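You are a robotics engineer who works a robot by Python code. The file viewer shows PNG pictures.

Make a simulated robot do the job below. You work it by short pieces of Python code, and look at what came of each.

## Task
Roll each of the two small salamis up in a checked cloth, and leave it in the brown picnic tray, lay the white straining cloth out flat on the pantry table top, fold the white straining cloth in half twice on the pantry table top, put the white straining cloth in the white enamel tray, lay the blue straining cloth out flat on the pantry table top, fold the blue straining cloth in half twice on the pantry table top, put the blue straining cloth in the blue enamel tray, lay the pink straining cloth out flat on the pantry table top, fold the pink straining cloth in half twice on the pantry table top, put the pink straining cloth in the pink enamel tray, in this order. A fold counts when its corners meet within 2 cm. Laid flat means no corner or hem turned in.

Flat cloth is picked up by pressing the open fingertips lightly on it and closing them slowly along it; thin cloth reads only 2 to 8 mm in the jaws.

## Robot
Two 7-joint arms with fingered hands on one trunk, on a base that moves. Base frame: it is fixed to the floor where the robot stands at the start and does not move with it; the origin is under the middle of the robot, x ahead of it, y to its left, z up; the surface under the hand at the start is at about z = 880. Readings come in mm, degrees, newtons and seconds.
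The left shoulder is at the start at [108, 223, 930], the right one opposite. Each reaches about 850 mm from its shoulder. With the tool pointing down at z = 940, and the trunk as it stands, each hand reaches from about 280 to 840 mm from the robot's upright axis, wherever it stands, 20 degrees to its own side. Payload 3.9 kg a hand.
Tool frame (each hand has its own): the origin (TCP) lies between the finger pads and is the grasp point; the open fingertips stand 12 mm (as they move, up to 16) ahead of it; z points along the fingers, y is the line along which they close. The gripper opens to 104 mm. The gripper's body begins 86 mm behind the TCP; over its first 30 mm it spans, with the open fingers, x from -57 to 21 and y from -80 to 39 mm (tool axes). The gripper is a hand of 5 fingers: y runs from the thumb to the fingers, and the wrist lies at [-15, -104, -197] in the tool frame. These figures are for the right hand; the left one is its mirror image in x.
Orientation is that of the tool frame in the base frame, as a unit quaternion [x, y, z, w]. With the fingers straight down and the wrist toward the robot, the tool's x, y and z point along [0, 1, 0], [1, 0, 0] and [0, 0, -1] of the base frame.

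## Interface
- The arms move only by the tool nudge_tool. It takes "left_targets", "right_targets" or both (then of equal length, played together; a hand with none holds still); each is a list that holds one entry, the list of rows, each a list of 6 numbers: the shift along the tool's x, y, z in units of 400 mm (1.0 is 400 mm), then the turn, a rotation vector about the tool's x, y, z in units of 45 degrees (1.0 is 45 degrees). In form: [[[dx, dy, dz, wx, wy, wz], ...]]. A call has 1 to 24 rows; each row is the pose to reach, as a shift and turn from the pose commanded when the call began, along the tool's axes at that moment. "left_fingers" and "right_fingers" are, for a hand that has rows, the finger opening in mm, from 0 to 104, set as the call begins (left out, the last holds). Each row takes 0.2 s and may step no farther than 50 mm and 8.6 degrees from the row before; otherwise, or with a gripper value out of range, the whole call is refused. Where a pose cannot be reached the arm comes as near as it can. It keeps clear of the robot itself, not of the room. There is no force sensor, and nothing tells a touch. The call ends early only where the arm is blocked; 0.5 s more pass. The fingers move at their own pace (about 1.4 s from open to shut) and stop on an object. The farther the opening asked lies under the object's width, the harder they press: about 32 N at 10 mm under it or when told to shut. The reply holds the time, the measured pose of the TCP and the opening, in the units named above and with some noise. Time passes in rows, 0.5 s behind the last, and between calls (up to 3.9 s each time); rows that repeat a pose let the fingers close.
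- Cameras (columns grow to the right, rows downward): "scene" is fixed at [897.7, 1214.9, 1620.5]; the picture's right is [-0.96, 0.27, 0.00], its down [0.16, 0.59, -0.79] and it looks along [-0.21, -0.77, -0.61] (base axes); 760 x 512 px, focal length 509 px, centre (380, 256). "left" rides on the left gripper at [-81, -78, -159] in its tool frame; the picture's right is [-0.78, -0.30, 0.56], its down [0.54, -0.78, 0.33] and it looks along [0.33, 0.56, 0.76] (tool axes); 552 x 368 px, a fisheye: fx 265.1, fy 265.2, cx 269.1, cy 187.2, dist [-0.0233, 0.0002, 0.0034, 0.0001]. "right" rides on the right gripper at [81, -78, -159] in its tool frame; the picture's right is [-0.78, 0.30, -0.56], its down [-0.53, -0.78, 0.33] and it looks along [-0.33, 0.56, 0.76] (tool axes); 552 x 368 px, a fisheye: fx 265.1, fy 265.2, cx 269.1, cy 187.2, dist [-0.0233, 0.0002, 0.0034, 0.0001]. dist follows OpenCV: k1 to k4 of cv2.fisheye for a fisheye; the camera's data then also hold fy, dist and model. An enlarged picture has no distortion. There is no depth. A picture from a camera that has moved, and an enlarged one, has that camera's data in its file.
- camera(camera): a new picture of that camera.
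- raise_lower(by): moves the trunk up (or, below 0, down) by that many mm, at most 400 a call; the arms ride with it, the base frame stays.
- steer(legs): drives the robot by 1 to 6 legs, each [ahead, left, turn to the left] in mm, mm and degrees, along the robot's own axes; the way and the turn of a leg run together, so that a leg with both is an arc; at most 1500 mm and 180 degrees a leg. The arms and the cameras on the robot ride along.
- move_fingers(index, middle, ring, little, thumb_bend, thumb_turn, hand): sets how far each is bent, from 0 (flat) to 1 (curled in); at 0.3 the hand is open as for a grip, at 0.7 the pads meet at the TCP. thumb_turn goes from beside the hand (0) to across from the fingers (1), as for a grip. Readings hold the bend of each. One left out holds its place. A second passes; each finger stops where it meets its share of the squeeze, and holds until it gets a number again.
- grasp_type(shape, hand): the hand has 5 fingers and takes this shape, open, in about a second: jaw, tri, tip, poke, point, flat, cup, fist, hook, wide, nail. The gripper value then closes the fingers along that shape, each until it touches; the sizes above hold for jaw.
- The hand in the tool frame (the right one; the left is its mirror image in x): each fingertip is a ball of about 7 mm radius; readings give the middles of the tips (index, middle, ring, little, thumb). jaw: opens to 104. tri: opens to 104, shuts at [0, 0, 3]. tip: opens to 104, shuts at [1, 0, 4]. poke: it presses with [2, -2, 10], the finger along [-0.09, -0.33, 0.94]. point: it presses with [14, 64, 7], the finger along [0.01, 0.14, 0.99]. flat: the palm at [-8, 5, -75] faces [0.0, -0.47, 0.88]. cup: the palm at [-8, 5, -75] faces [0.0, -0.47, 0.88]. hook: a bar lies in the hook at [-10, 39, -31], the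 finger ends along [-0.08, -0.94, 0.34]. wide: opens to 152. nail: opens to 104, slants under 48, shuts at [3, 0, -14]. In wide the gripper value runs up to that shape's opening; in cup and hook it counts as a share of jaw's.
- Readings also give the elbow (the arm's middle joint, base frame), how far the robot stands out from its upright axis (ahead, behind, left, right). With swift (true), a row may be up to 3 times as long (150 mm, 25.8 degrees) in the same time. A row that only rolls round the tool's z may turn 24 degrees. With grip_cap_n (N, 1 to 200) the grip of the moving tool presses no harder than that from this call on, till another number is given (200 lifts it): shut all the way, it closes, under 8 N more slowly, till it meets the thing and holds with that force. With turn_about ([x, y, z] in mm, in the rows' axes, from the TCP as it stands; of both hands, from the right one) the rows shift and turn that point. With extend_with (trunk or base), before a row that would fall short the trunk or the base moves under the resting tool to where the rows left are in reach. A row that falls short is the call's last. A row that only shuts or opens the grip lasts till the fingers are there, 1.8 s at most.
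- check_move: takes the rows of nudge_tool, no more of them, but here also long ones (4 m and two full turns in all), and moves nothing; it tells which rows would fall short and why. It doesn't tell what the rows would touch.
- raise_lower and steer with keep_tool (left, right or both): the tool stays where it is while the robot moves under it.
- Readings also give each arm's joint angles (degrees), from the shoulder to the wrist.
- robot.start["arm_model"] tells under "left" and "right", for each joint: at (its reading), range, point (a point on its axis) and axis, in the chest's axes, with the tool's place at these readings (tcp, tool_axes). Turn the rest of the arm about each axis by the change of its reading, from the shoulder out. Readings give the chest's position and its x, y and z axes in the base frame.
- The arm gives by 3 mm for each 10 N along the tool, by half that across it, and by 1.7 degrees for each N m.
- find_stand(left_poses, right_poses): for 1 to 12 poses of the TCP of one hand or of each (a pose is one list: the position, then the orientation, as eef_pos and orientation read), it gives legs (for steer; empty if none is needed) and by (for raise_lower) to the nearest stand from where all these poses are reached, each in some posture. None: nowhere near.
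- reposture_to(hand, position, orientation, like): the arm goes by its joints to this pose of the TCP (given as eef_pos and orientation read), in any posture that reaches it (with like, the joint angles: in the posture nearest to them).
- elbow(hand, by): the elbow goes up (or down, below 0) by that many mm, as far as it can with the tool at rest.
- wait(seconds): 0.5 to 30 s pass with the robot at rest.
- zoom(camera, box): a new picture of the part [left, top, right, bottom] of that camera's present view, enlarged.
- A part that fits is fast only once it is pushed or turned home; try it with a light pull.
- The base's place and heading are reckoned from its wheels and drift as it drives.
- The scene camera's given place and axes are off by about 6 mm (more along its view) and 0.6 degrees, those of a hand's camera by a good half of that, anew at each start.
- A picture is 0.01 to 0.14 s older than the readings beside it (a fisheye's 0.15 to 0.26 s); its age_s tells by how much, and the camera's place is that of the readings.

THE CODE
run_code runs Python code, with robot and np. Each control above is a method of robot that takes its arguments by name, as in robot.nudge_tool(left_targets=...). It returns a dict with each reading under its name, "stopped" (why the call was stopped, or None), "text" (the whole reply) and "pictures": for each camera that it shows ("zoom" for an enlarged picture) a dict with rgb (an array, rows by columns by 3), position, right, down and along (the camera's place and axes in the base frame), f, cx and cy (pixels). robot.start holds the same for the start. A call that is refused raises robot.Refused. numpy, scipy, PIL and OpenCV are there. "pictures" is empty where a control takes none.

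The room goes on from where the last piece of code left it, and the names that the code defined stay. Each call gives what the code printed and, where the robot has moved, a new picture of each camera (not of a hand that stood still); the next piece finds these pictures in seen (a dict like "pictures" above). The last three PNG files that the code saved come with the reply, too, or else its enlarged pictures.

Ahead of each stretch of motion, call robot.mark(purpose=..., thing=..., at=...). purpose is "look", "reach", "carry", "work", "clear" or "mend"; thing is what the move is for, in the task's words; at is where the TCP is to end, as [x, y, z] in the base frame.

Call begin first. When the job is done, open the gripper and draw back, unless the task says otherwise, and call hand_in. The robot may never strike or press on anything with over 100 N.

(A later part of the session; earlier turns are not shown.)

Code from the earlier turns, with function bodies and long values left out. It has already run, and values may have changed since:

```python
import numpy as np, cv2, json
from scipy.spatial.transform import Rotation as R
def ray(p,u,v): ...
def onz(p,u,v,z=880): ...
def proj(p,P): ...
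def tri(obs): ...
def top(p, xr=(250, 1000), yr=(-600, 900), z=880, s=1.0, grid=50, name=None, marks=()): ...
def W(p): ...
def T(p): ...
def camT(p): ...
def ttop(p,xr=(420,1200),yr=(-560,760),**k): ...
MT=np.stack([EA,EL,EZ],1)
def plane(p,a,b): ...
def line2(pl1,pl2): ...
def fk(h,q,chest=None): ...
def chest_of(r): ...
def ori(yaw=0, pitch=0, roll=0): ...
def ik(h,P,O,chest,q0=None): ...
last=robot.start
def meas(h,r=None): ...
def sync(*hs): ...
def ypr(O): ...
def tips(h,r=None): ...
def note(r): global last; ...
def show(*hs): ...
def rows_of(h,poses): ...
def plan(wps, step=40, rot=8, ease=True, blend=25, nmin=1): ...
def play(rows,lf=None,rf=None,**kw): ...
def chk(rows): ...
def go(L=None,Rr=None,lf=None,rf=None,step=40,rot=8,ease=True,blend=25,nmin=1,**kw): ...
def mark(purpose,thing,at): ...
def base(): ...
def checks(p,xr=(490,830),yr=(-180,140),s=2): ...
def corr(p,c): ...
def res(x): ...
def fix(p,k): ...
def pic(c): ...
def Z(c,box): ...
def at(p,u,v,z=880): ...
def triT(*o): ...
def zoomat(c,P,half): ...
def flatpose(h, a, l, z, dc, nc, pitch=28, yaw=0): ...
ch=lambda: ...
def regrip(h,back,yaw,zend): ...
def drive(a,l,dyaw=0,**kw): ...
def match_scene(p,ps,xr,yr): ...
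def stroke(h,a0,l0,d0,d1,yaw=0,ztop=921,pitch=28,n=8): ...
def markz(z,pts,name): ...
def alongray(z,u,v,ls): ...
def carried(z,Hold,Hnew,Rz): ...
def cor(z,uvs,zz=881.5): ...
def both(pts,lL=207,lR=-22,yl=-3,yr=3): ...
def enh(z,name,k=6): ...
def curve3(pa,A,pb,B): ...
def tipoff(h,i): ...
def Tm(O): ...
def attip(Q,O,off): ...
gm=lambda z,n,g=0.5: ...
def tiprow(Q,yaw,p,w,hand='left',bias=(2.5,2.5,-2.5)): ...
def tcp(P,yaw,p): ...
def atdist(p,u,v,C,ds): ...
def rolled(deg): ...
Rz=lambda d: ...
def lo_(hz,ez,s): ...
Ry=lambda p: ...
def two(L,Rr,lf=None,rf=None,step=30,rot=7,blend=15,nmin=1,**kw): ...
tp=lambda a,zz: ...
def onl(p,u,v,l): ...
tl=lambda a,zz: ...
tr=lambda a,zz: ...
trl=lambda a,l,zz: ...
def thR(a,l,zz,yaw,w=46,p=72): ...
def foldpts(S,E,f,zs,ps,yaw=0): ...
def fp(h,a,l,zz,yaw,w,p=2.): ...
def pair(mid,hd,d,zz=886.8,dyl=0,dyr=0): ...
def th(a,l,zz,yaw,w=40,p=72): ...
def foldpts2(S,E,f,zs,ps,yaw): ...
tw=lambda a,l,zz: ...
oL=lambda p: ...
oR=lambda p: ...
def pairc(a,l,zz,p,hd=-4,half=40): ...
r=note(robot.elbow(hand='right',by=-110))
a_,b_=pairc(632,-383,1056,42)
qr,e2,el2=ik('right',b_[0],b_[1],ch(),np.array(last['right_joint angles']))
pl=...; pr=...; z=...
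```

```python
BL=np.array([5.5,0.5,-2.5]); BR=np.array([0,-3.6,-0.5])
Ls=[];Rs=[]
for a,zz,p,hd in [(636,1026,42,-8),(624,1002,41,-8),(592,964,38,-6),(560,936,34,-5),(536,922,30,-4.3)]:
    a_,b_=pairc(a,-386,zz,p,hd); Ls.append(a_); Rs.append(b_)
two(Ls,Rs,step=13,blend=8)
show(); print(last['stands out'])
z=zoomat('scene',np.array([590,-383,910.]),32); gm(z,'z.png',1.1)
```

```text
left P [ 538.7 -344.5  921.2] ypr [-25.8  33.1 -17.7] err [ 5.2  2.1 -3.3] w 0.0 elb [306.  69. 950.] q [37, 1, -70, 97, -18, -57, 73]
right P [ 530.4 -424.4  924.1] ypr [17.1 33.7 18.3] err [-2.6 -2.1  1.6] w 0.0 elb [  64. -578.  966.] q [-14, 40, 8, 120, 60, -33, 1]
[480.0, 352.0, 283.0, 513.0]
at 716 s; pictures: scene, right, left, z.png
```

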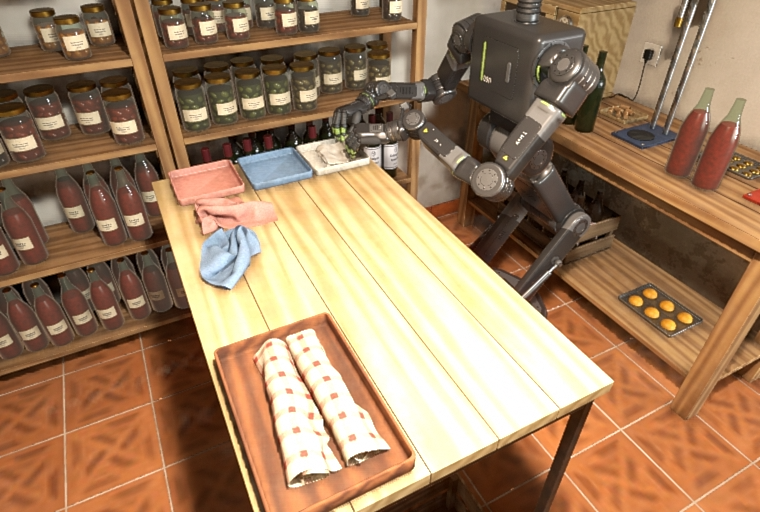

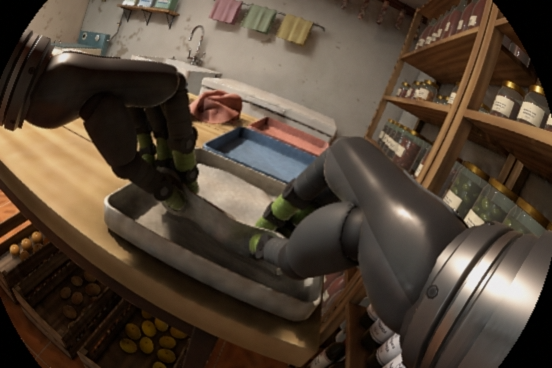

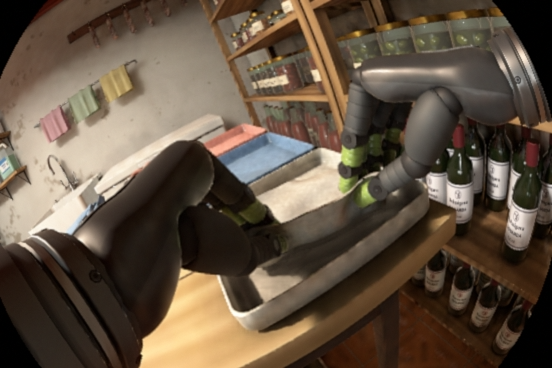

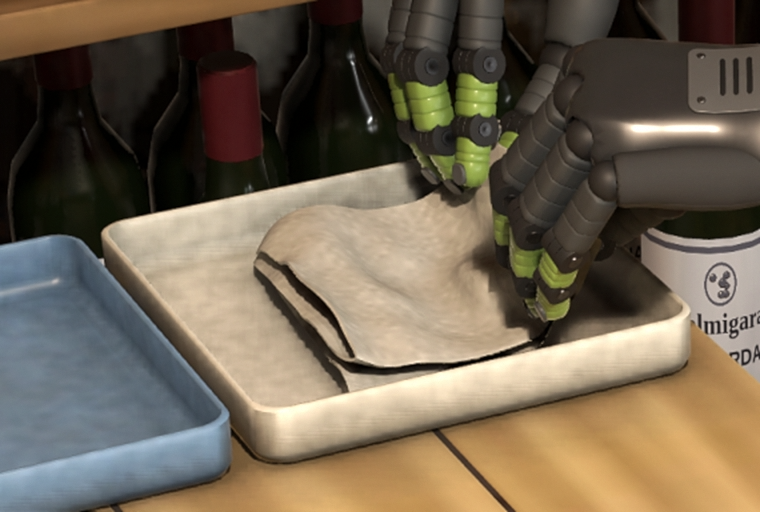

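```python
for zz in (886,895,905): print(zz,cor(z,[(255,263),(290,210),(347,391),(355,360)],zz).tolist())
z1=zoomat('scene',np.array([615,-420,895.]),16); gm(z1,'z.png',1.0)
zl=zoomat('left',np.array([615,-420,895.]),50); gm(zl,'zl.png',1.2)
zr=zoomat('right',np.array([615,-390,895.]),55); gm(zr,'zr.png',0.9)
```

```text
886 [[620.0, -447.3], [589.0, -487.5], [628.6, -326.8], [616.0, -349.5]]
895 [[626.1, -429.4], [595.5, -469.1], [634.6, -310.4], [622.2, -332.8]]
905 [[632.9, -409.5], [602.7, -448.7], [641.3, -292.2], [629.1, -314.2]]
at 716 s; pictures: z.png, zl.png, zr.png
```

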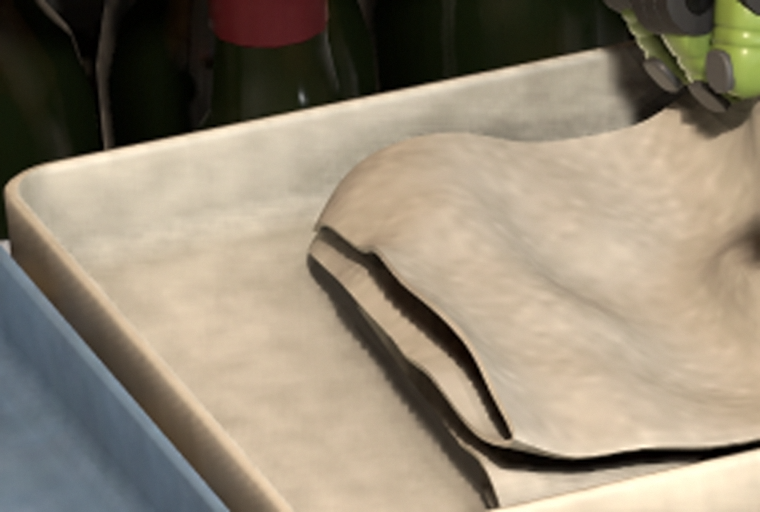

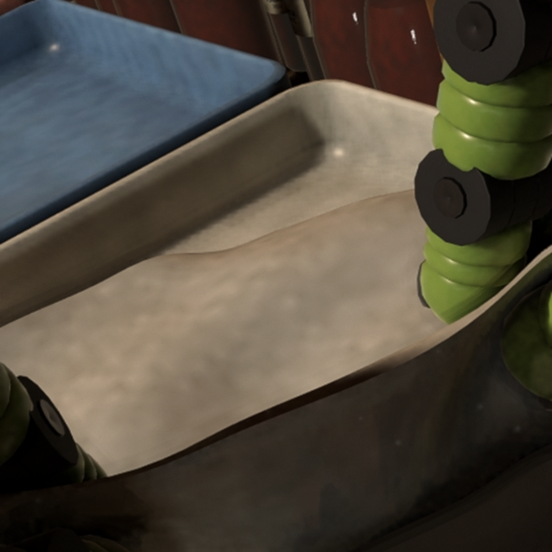

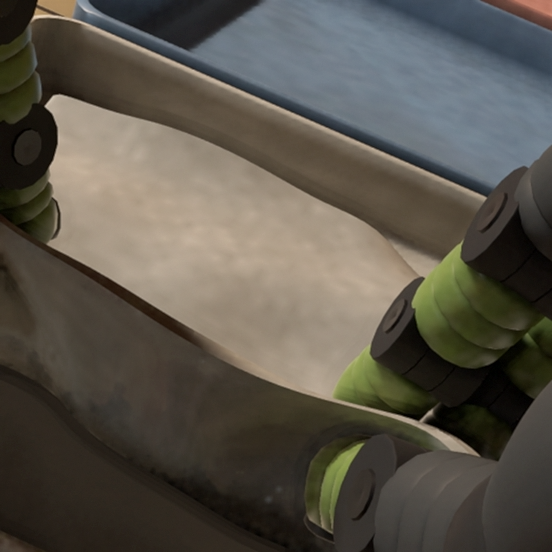

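```python
mark('mend','white straining cloth, tucked corner',(715,-386,1056))
Ls=[];Rs=[]
for a,zz,p,hd in [(556,950,34,-4.3),(598,1005,40,-4.3),(640,1058,44,-4.3),(712,1060,46,-4.3)]:
    a_,b_=pairc(a,-386,zz,p,hd); Ls.append(a_); Rs.append(b_)
two(Ls,Rs,step=20,blend=12)
show(); print(last['stands out'])
z=zoomat('scene',np.array([690,-383,950.]),36); gm(z,'z.png',1.1)
zl=zoomat('left',np.array([715,-400,950.]),70); gm(zl,'zl.png',0.8)
zr=zoomat('right',np.array([715,-400,950.]),80); gm(zr,'zr.png',0.8)
```

```text
left P [ 714.8 -345.5 1056.9] ypr [-29.8  48.2 -11.3] err [ 5.3  1.1 -5.6] w 0.0 elb [ 401.   51. 1062.] q [63, -2, -68, 72, -12, -38, 78]
right P [ 707.9 -426.3 1059.2] ypr [20.8 48.4 12. ] err [-1.1 -4.  -1.3] w 0.0 elb [ 242. -565.  988.] q [27, 38, -7, 97, 62, -33, -6]
[650.0, 351.0, 280.0, 495.0]
at 720 s; pictures: scene, right, left, z.png, zl.png, zr.png
```

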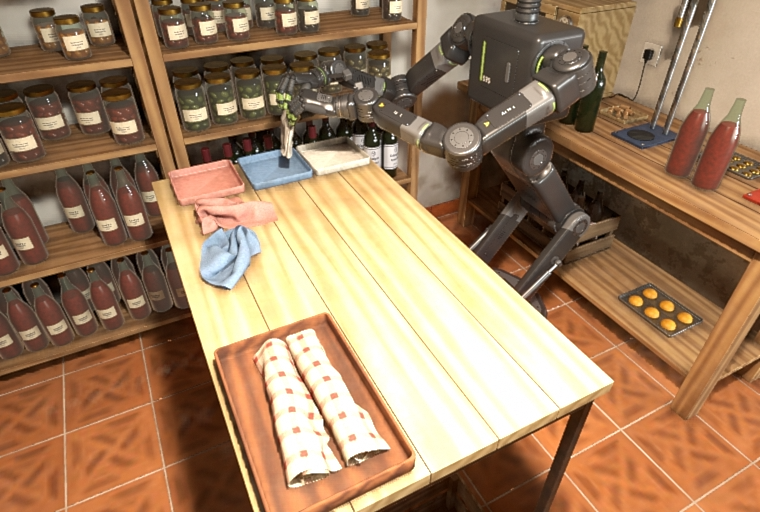

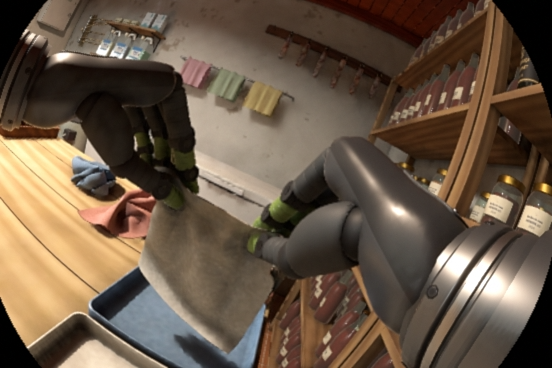

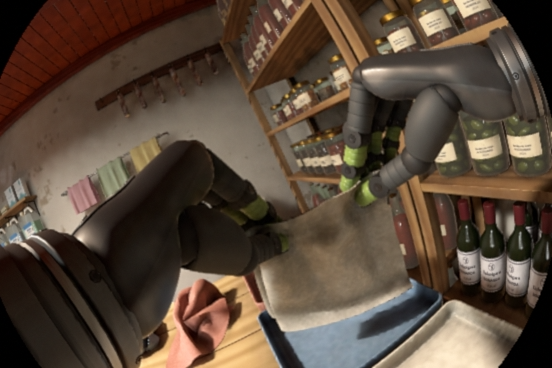

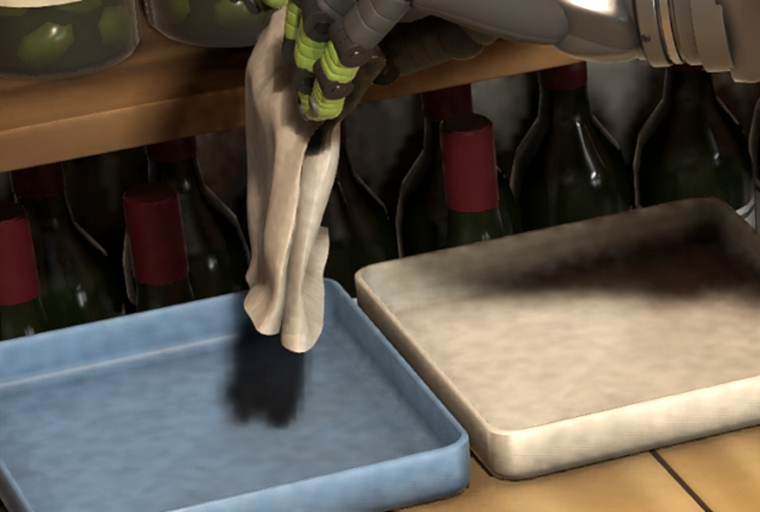

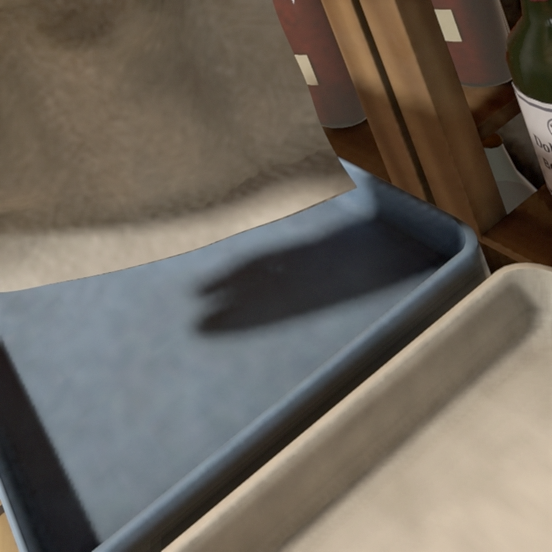

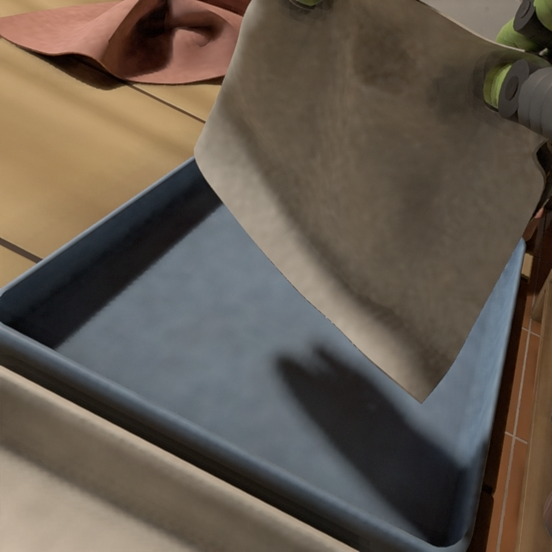

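```python
Rc=triT((zl,358,187),(zr,422,403)); print(Rc)
zt=1058-(Rc[0][2]-888); print(zt)
BL=np.array([5.3,1,-4]); BR=np.array([-1,-3.5,-0.5])
mark('carry','white straining cloth, into the white enamel tray',(545,-386,922))
Ls=[];Rs=[]
for a,zz,p in [(718,zt+4,46),(700,zt-2,46),(660,995,44),(615,962,40),(578,938,35),(556,926,32)]:
    a_,b_=pairc(a,-386,zz,p,-4.3); Ls.append(a_); Rs.append(b_)
two(Ls,Rs,step=13,blend=6)
show(); print(last['stands out'])
z=zoomat('scene',np.array([610,-383,910.]),30); gm(z,'z.png',1.1)
```

```text
(array([ 696.7, -444.1,  942.5]), [1.3, 1.3])
1003.5
left P [ 557.9 -345.1  927.1] ypr [-26.4  35.1 -16.9] err [ 4.2  2.1 -2.9] w 0.0 elb [355.  85. 994.] q [49, 4, -80, 94, -16, -57, 87]
right P [ 552.5 -424.4  925.6] ypr [17.3 35.6 17.6] err [-1.5 -2.  -0.9] w 0.0 elb [  81. -578.  961.] q [-10, 40, 6, 117, 60, -32, -1]
[499.0, 352.0, 284.0, 511.0]
at 725 s; pictures: scene, right, left, z.png
```

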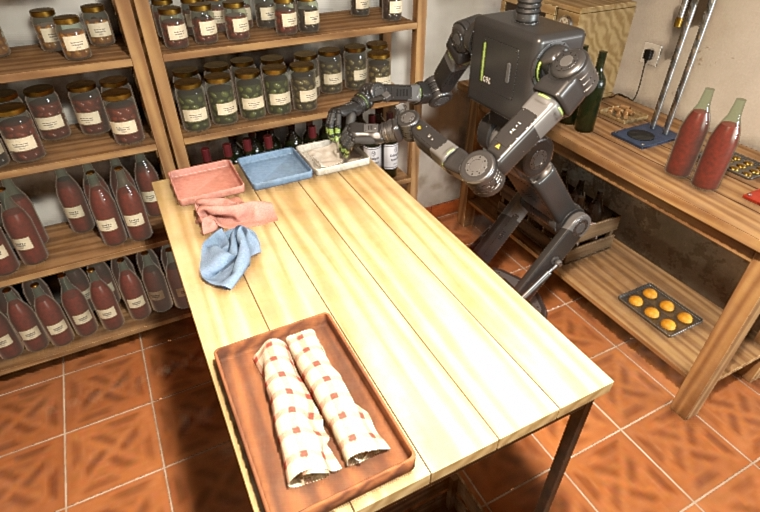

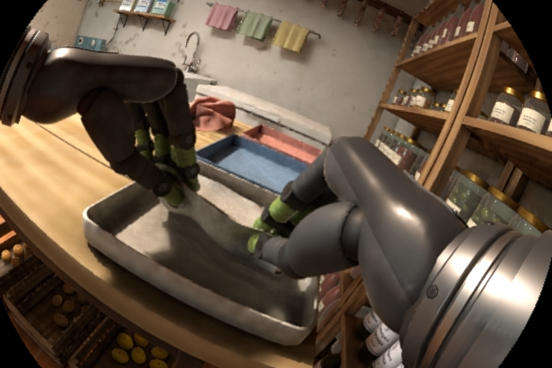

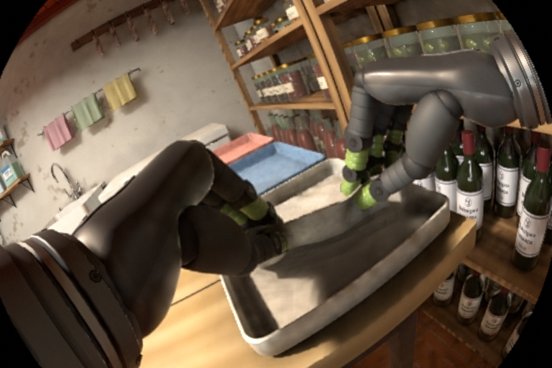

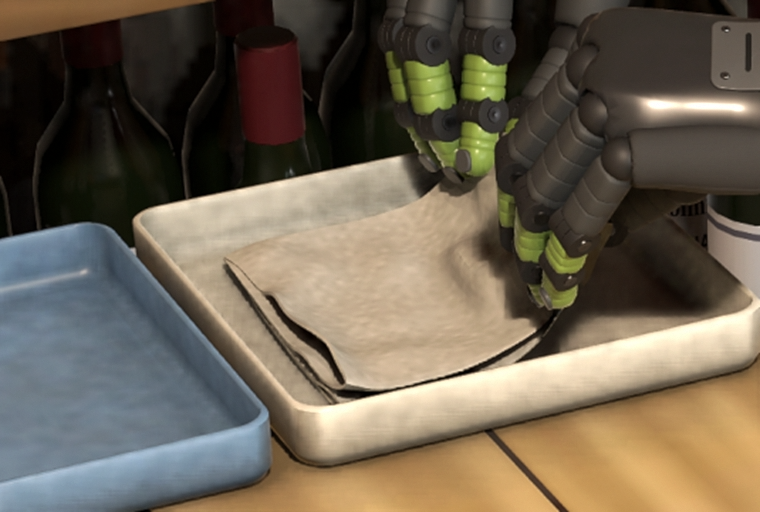

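```python
BL=np.array([4.5,2,-3]); BR=np.array([-1.3,-2.3,-0.7])
a_,b_=pairc(549,-386,918,30,-4.3); two([a_],[b_],step=8)
mark('clear','white straining cloth',(505,-380,975))
two([a_],[b_],lf=20,rf=20,nmin=3)
Ls=[];Rs=[]
for a,zz,p,hf in [(536,920,27,41),(523,927,24,43),(512,950,24,46),(505,985,26,50)]:
    a_,b_=pairc(a,-384,zz,p,-4.3,hf); Ls.append(a_); Rs.append(b_)
two(Ls,Rs,step=12,blend=5)
show(); print(last['stands out'])
z=zoomat('scene',np.array([590,-383,900.]),28); gm(z,'z.png',1.1)
zl=zoomat('left',np.array([585,-383,890.]),100); gm(zl,'zl.png',0.9)
zr=zoomat('right',np.array([585,-383,890.]),100); gm(zr,'zr.png',0.8)
```

```text
left P [ 508.7 -332.6  986. ] ypr [-24.5  29.2 -19.2] err [ 4.5  3.5 -2. ] w 20.9 elb [ 366.   87. 1009.] q [52, 4, -77, 110, -4, -73, 82]
right P [ 498.7 -433.3  984.5] ypr [15.4 29.4 20. ] err [-3.8 -1.8 -1.2] w 19.2 elb [  57. -603.  993.] q [-17, 46, 20, 130, 62, -45, 13]
[465.0, 353.0, 294.0, 540.0]
at 730 s; pictures: scene, right, left, z.png, zl.png, zr.png
```

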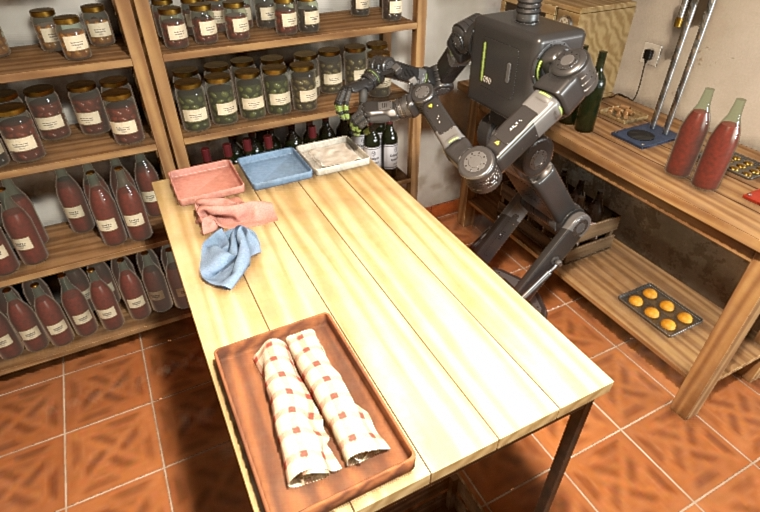

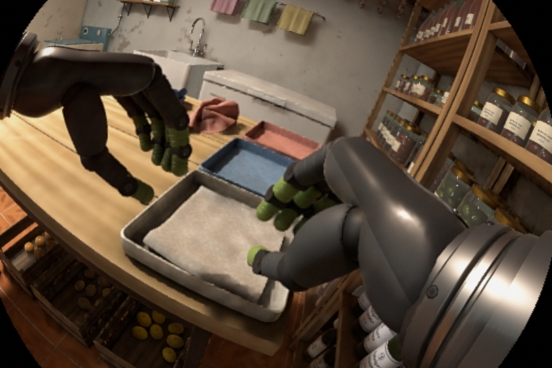

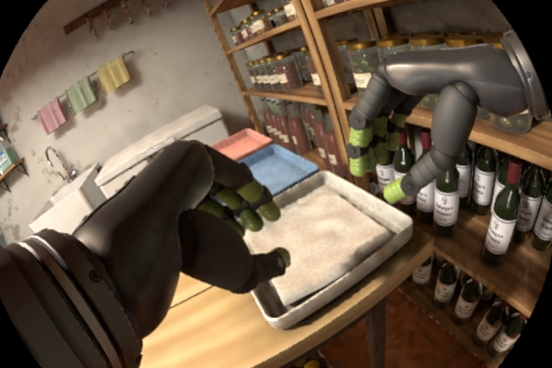

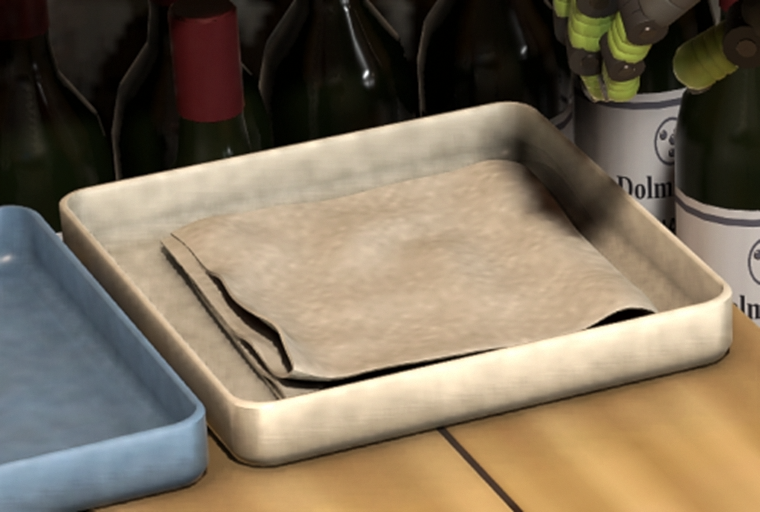

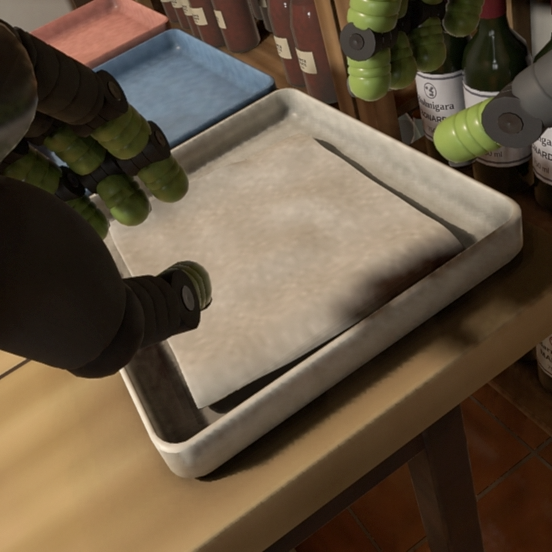

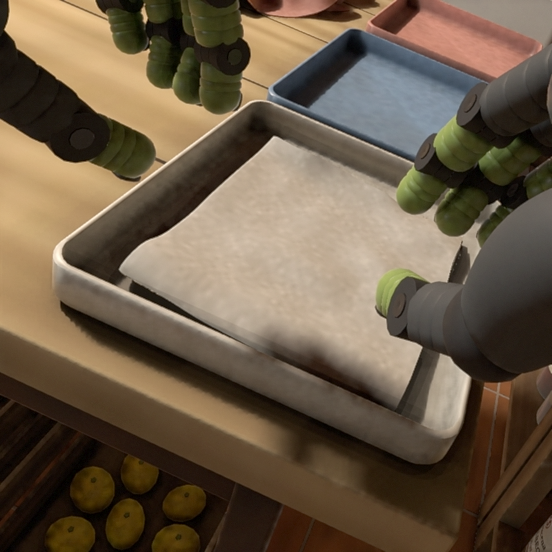

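```python
z=zoomat('scene',np.array([1000,15,895.]),42); gm(z,'z.png',1.3)
z2=zoomat('scene',np.array([960,-170,895.]),36); gm(z2,'z2.png',1.3)
s=pic('scene'); ttop(s,xr=(800,1150),yr=(-320,180),z=885,s=2.0,name='top.png')
```

```text
at 730 s; pictures: z.png, z2.png, top.png
```

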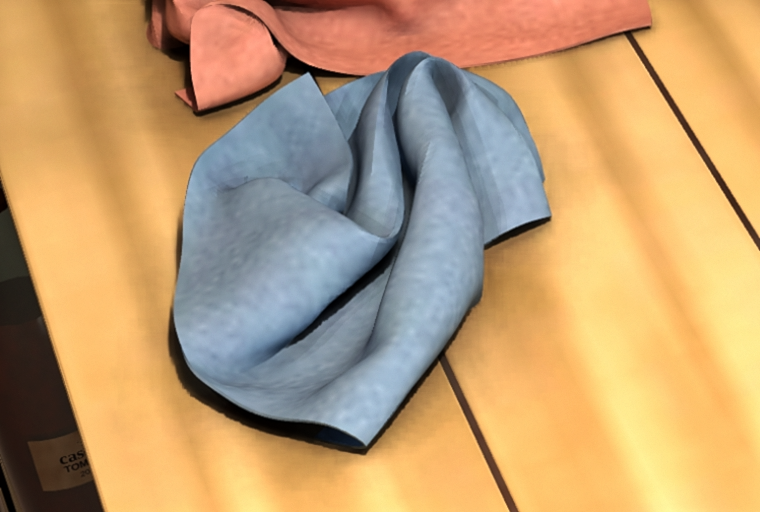

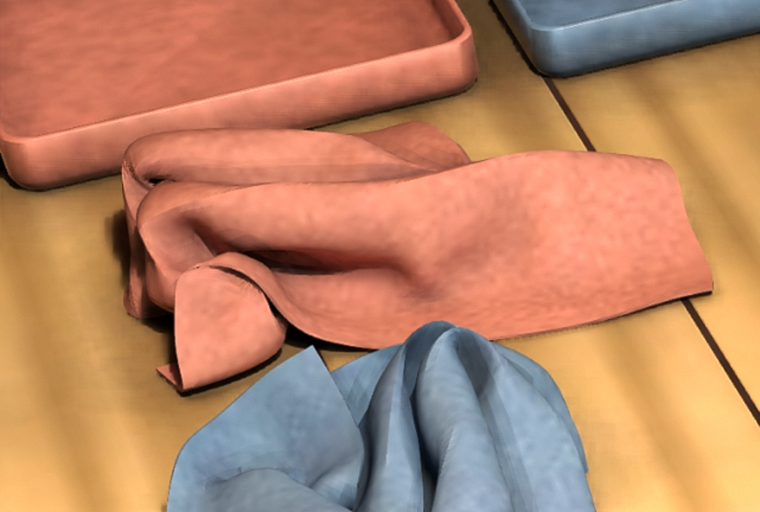

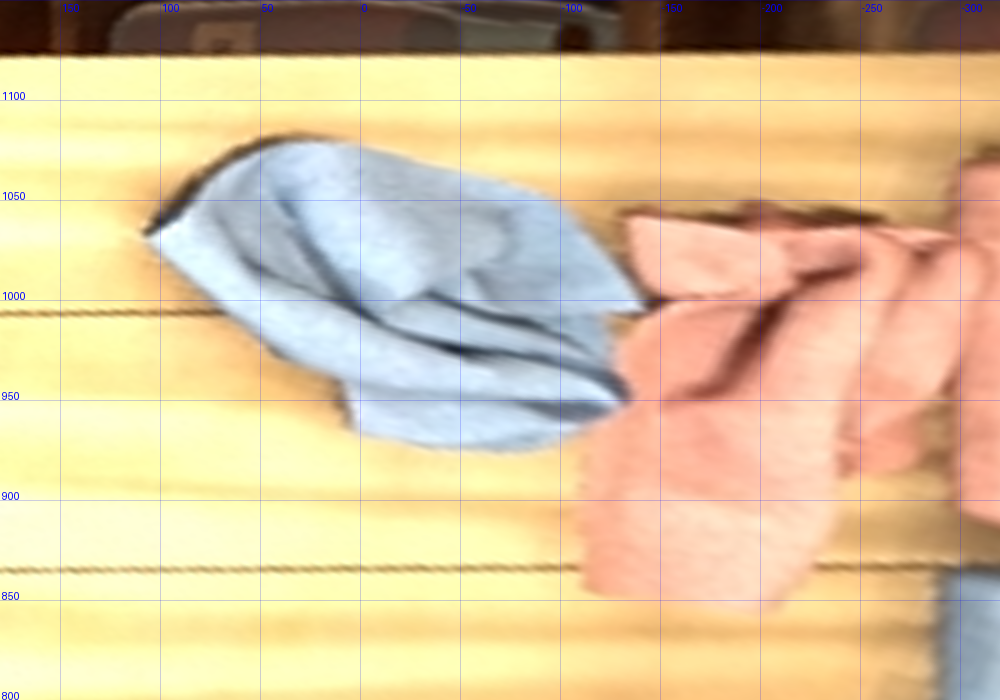

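```python
BL=np.array([4,2.5,-1]); BR=np.array([-1.5,-4,0])
mark('reach','blue straining cloth',(800,-120,1030))
two([((560,-150,1040),ori(-20,28,-8)),((630,70,1060),ori(-15,22,0))],[((570,-320,1030),ori(14,28,10)),((660,-150,1040),ori(10,24,0))],lf=40,rf=40,step=40,blend=30)
drive(236,-125)
show(); print(last['stands out'])
zl=zoomat('left',np.array([1000,0,900.]),75); gm(zl,'zl.png',1.0)
zr=zoomat('right',np.array([1000,-20,900.]),75); gm(zr,'zr.png',1.0)
z=zoomat('scene',np.array([1000,15,895.]),42); gm(z,'z.png',1.3)
```

```text
base [ 238.1 -120.4    0. ]
left P [ 775.1   87.7 1062. ] ypr [-15.   21.6   0.4] err [ 4.6  2.2 -0.6] w 39.0 elb [ 423.  372. 1147.] q [67, 60, -61, 117, 43, -58, 47]
right P [ 806.1 -131.5 1042.2] ypr [ 9.7 23.9  0. ] err [ 0.4 -4.7  3.2] w 39.0 elb [ 510. -401. 1014.] q [51, 12, -46, 104, 6, -82, 42]
[617.0, 351.0, 573.0, 342.0]
at 736 s; pictures: scene, right, left, zl.png, zr.png, z.png
```

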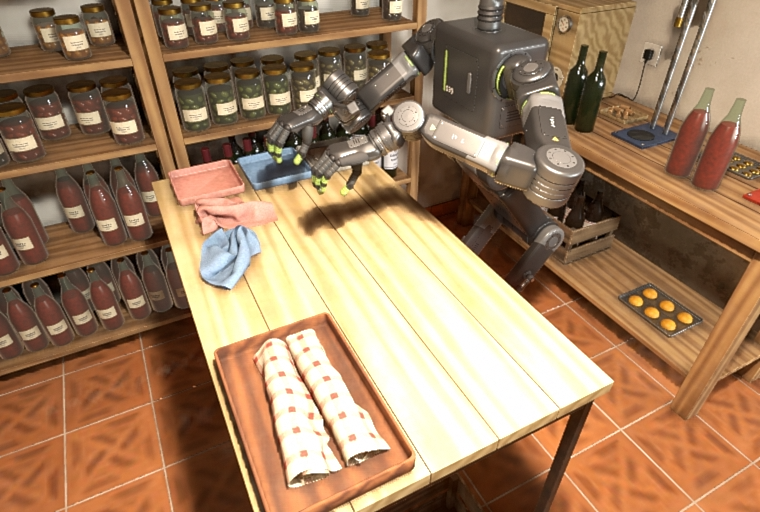

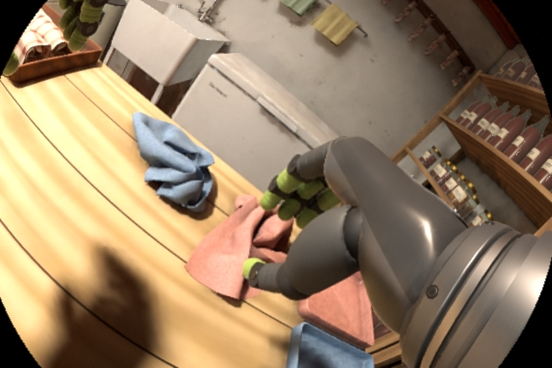

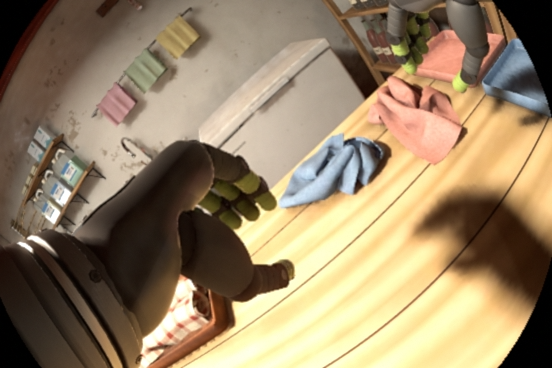

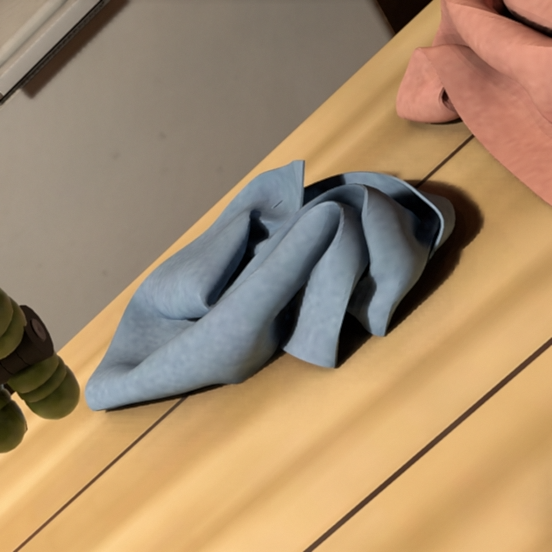

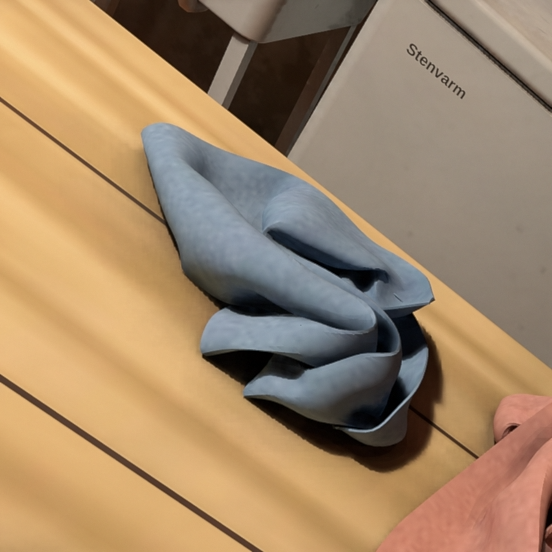

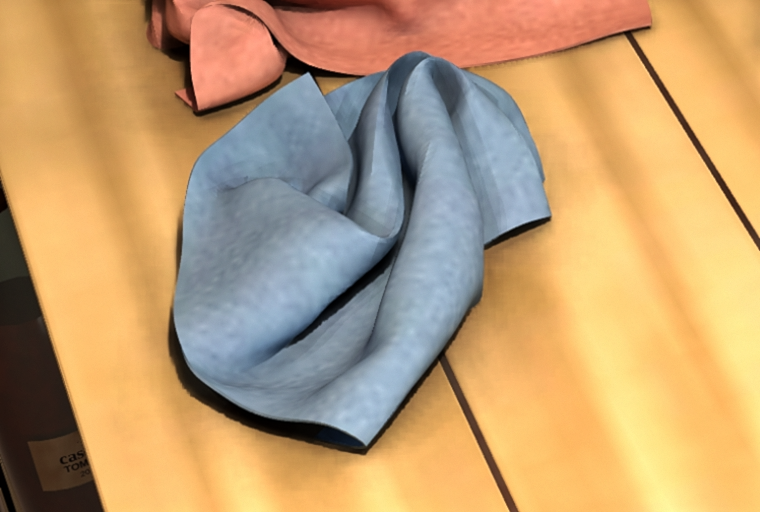

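```python
np.set_printoptions(suppress=True)
print('A',triT((z,308,72),(zl,304,160),(zr,434,300)))
print('B',triT((z,551,217),(zl,337,367),(zr,203,356)))
print('C',triT((zl,386,336),(zr,245,397)))
print('ridge top',triT((z,425,55),(zl,345,203),(zr,376,322)))
print('B hem1',curve3(zl,[(338,340),(345,305),(358,275),(362,240)],zr,[(203,356),(235,350),(270,351),(300,360),(330,363),(360,355),(385,352)]).round(1))
print('B hem2',curve3(zl,[(310,362),(285,349)],z,[(551,217),(520,226),(485,246)]).round(1))
print('A hem near',curve3(z,[(325,98),(345,135),(355,170)],zl,[(304,160),(303,185),(301,210),(285,225),(268,235)]).round(1))
print('A hem far',curve3(z,[(270,93),(230,128),(197,160)],zl,[(304,160),(280,167),(257,176),(235,200),(205,232)]).round(1))
zl2=zoomat('left',np.array([1010,-50,920.]),30); gm(zl2,'zl.png',0.8)
zr2=zoomat('right',np.array([990,-50,915.]),40); gm(zr2,'zr.png',0.8)
```

```text
A (array([1003.5,  -64.4,  934.4]), [2.0, 1.9, 3.9])
B (array([931.7,  -2. , 879.9]), [1.3, 0.9, 2.2])
C (array([932.1, -28.5, 874.7]), [1.4, 1.4])
ridge top (array([958.1, -54. , 933.4]), [0.4, 3.7, 3.5])
B hem1 [[933.   -9.9 890.5   0. ]
 [932.8 -22.2 904.    0.1]
 [936.7 -35.8 909.1   0. ]
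 [952.3 -50.6 910.2   0.1]]
B hem2 [[940.9   5.9 884.4   0. ]
 [960.1   9.7 883.3   0.8]]
A hem near [[999.2 -55.1 924.8   0. ]
 [996.5 -40.6 915.4   0. ]
 [999.1 -24.2 912.9   3.1]]
A hem far [[1017.4  -67.7  924.3    0.8]
 [1035.5  -67.6  914.1    0. ]
 [1051.4  -51.9  913.9    0. ]]
at 736 s; pictures: zl.png, zr.png
```

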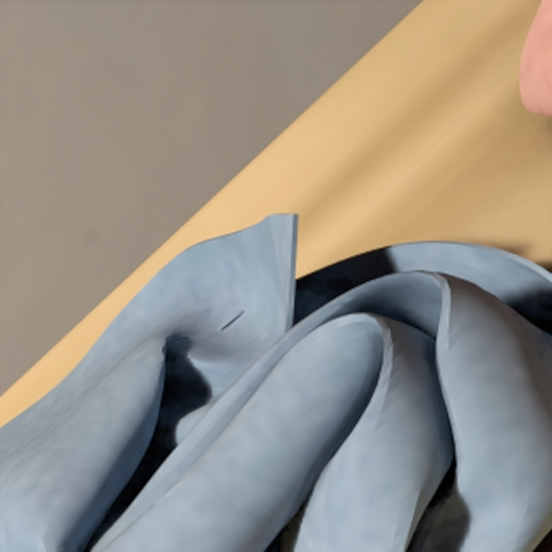

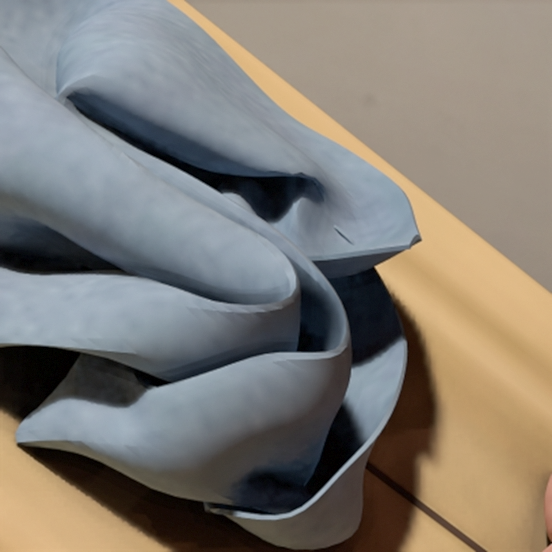

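```python
def pose(P,O): return [float(x) for x in W(P)]+[float(x) for x in R.from_matrix(MT@O).as_quat()]
GA=np.array([1012,-57,921.])
for yw,p in [(48,40),(35,42),(25,45),(15,48)]:
    r=robot.find_stand(right_poses=[pose(GA,ori(yw,p))]); print(yw,p,r['text'][:300])
    print(chk({'right':[(GA,ori(yw,p))]})[:420]); print()
print(T(last['chest position']),last['trunk travel left (down, up)'])
```

```text
48 40 legs: [[0.0, 0.0, 30.0]]
by: -200.0
right hand would fall short: row 1 (row 1: the arm is stretched; short by 34.0 mm and 6.0 degrees; the last pose is in reach with the trunk moved by -200.0 mm; with extend_with the robot looks for a place from which the rows are in reach)
right fingertips at the last pose, as now bent (base frame): [[1012.0, 164.0, 939.0], [1027.0, 155.0, 939.0], [1040.0, 144.0, 942.0], [1050.0, 132.0, 953.0], [996.0, 124.0, 904.0]]

35 42 legs: [[0.0, 0.0, 15.0]]
by: -200.0
right hand would fall short: row 1 (row 1: the arm is stretched; short by 19.0 mm and 2.0 degrees; the last pose is in reach with the trunk moved by -150.0 mm; with extend_with the robot looks for a place from which the rows are in reach)
right fingertips at the last pose, as now bent (base frame): [[1017.0, 161.0, 939.0], [1029.0, 149.0, 939.0], [1040.0, 136.0, 942.0], [1046.0, 121.0, 953.0], [993.0, 127.0, 903.0]]

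25 45 legs: []
by: -300.0
right hand would fall short: row 1 (row 1: the arm is stretched; short by 8.0 mm and 1.0 degrees; the last pose is in reach with the trunk moved by -150.0 mm; with extend_with the robot looks for a place from which the rows are in reach)
right fingertips at the last pose, as now bent (base frame): [[1020.0, 158.0, 941.0], [1030.0, 145.0, 941.0], [1038.0, 129.0, 943.0], [1041.0, 113.0, 954.0], [991.0, 130.0, 902.0]]

15 48 legs: []
by: -300.0
right hand would fall short: row 1 (row 1: the arm is stretched; short by 9.0 mm and 1.0 degrees; the last pose is in reach with the trunk moved by -100.0 mm; with extend_with the robot looks for a place from which the rows are in reach)
right fingertips at the last pose, as now bent (base frame): [[1022.0, 155.0, 942.0], [1029.0, 140.0, 942.0], [1034.0, 123.0, 944.0], [1035.0, 107.0, 954.0], [991.0, 133.0, 901.0]]

[ 214.63530573 -122.75575561 1210.5       ] [-325.0, 66.0]
at 736 s; pictures: scene
```

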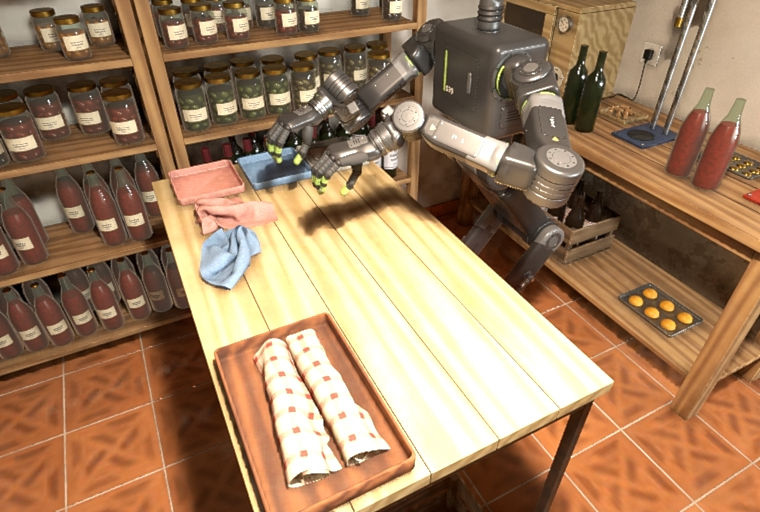

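```python
mark('reach','blue straining cloth, standing corner',GA)
drive(240,-120,15)
BR=np.array([-1,-4.7,1])
OA=ori(42,41)
two(None,[(GA-OA[:,2]*110+[0,0,10],OA),(GA-OA[:,2]*48,OA)],rf=32,step=30,blend=15)
show(); print(tips('right').round(1))
zr=zoomat('right',np.array([1008,-60,925.]),60); gm(zr,'zr.png',0.8)
z=zoomat('scene',np.array([1000,-60,925.]),22); gm(z,'z.png',1.1)
zl=zoomat('left',np.array([1000,-60,925.]),30); gm(zl,'zl.png',0.8)
```

```text
base [ 237.7 -123.1   14.9]
left P [ 703.7  220.9 1061.6] ypr [-0.  21.7  0.4] err [ 4.9  2.4 -0.5] w 39.0 elb [ 290.  403. 1144.] q [67, 60, -61, 117, 43, -58, 47]
right P [988.7 -78.3 957.5] ypr [41.6 41.   0.1] err [-0.9 -4.9  1.3] w 33.2 elb [ 599. -413. 1070.] q [62, 30, -65, 60, 73, -7, -10]
[[ 999.7  -60.2  969.9]
 [1011.   -73.4  969.3]
 [1019.4  -88.   972.7]
 [1026.7 -102.6  983.3]
 [ 976.6  -88.6  939.8]]
at 741 s; pictures: scene, right, left, zr.png, z.png, zl.png
```

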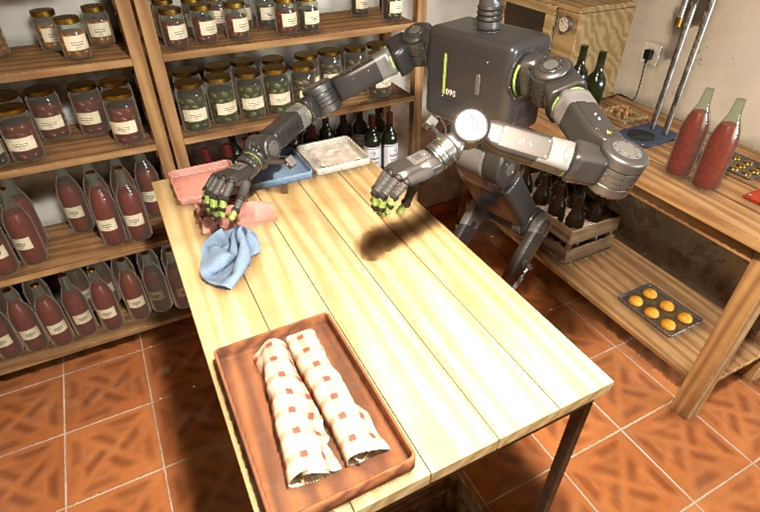

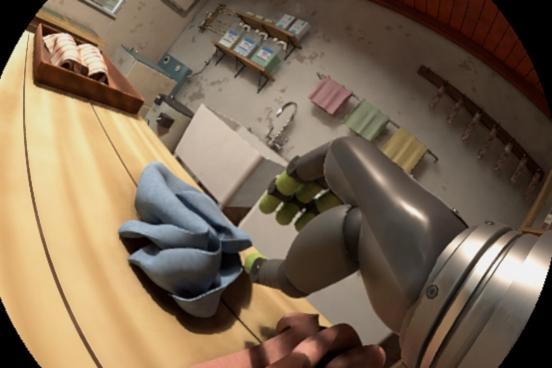

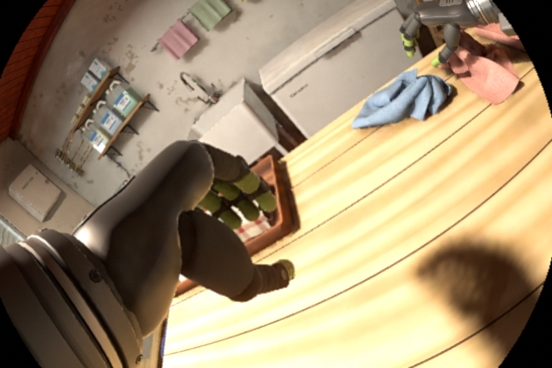

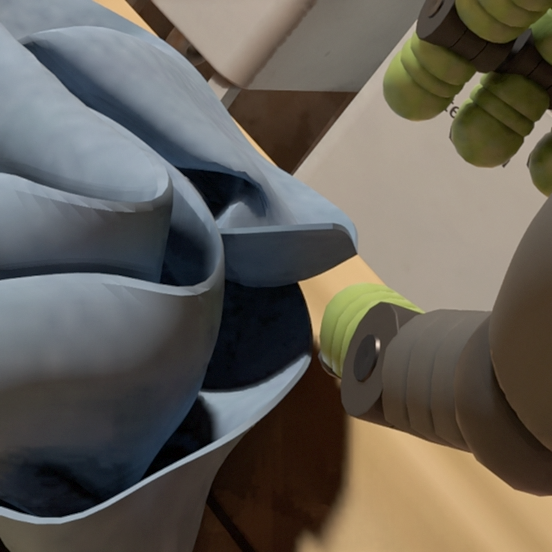

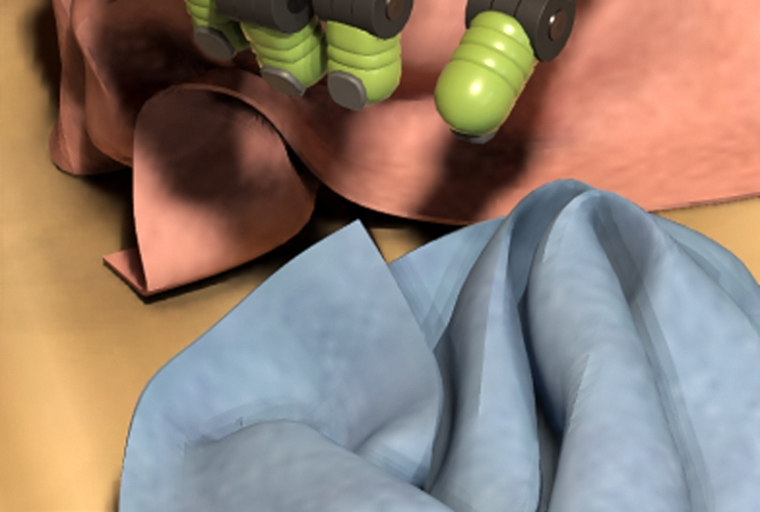

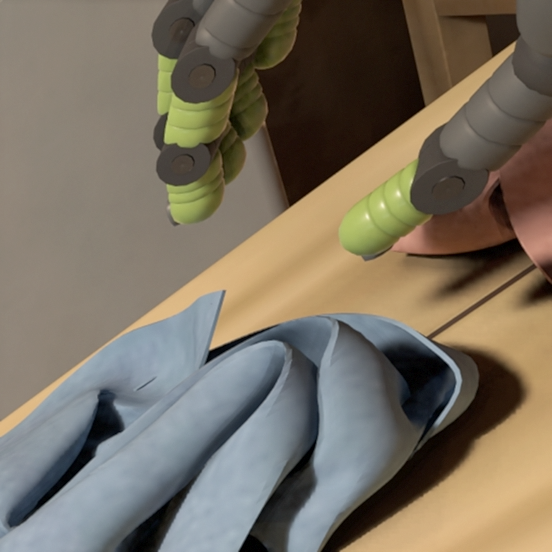

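```python
A1=triT((zl,225,290),(zr,342,226)); A2=triT((z,358,220),(zl,225,290),(zr,342,226)); print(A1,A2)
print('thumb',triT((zl,364,232),(zr,350,322)),triT((z,472,95),(zl,364,232),(zr,350,322)),tips('right')[4])
P,O=meas('right'); print('A in tool',(A1[0]-P)@O)
print(curve3(zl,[(217,320),(208,352)],zr,[(342,226),(290,229),(222,232)]).round(1))
print(curve3(zl,[(197,301),(160,320),(120,336)],zr,[(342,226),(356,235),(358,254),(330,272),(290,284),(250,287)]).round(1))
```

```text
(array([1008.8,  -63.7,  932.5]), [3.5, 3.5]) (array([1004.1,  -63.1,  934.2]), [1.9, 3.0, 4.6])
thumb (array([976.1, -86.4, 938.3]), [2.2, 2.2]) (array([972.5, -86.1, 940.4]), [1.0, 2.7, 2.4]) [976.60573143 -88.60579294 939.83907006]
A in tool [-2.43078751  2.25967761 35.06288659]
[[999.3 -55.  926.8   0. ]
 [998.3 -49.2 920.2   0.7]]
[[1028.1  -64.   920.4    0. ]
 [1045.7  -59.2  912.9    0. ]
 [1066.6  -54.   905.8    0.1]]
at 741 s; pictures: none, as the robot has not moved
```

```python
G=GA+OA[:,2]*3.5
two(None,[(G,OA)],step=14)
zr=zoomat('right',G,50); gm(zr,'zr0.png',0.8)
two(None,[(G,OA)],rf=0,grip_cap_n=16,nmin=4)
show('right'); print(tips('right').round(1))
zr=zoomat('right',G,50); gm(zr,'zr.png',0.8)
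z=zoomat('scene',np.array([1005,-58,925.]),20); gm(z,'z.png',1.1)
```

```text
right P [1012.8  -58.2  920.1] ypr [41.6 41.   0.1] err [-1.9 -7.4  2.7] w 0.2 elb [ 600. -336. 1044.] q [57, 15, -43, 40, 106, -15, -66]
[[1012.5  -50.8  919.6]
 [1023.2  -63.1  916.7]
 [1030.7  -77.8  919.3]
 [1036.5  -93.9  930.1]
 [1011.6  -61.3  912.1]]
at 746 s; pictures: scene, right, zr0.png, zr.png, z.png
```

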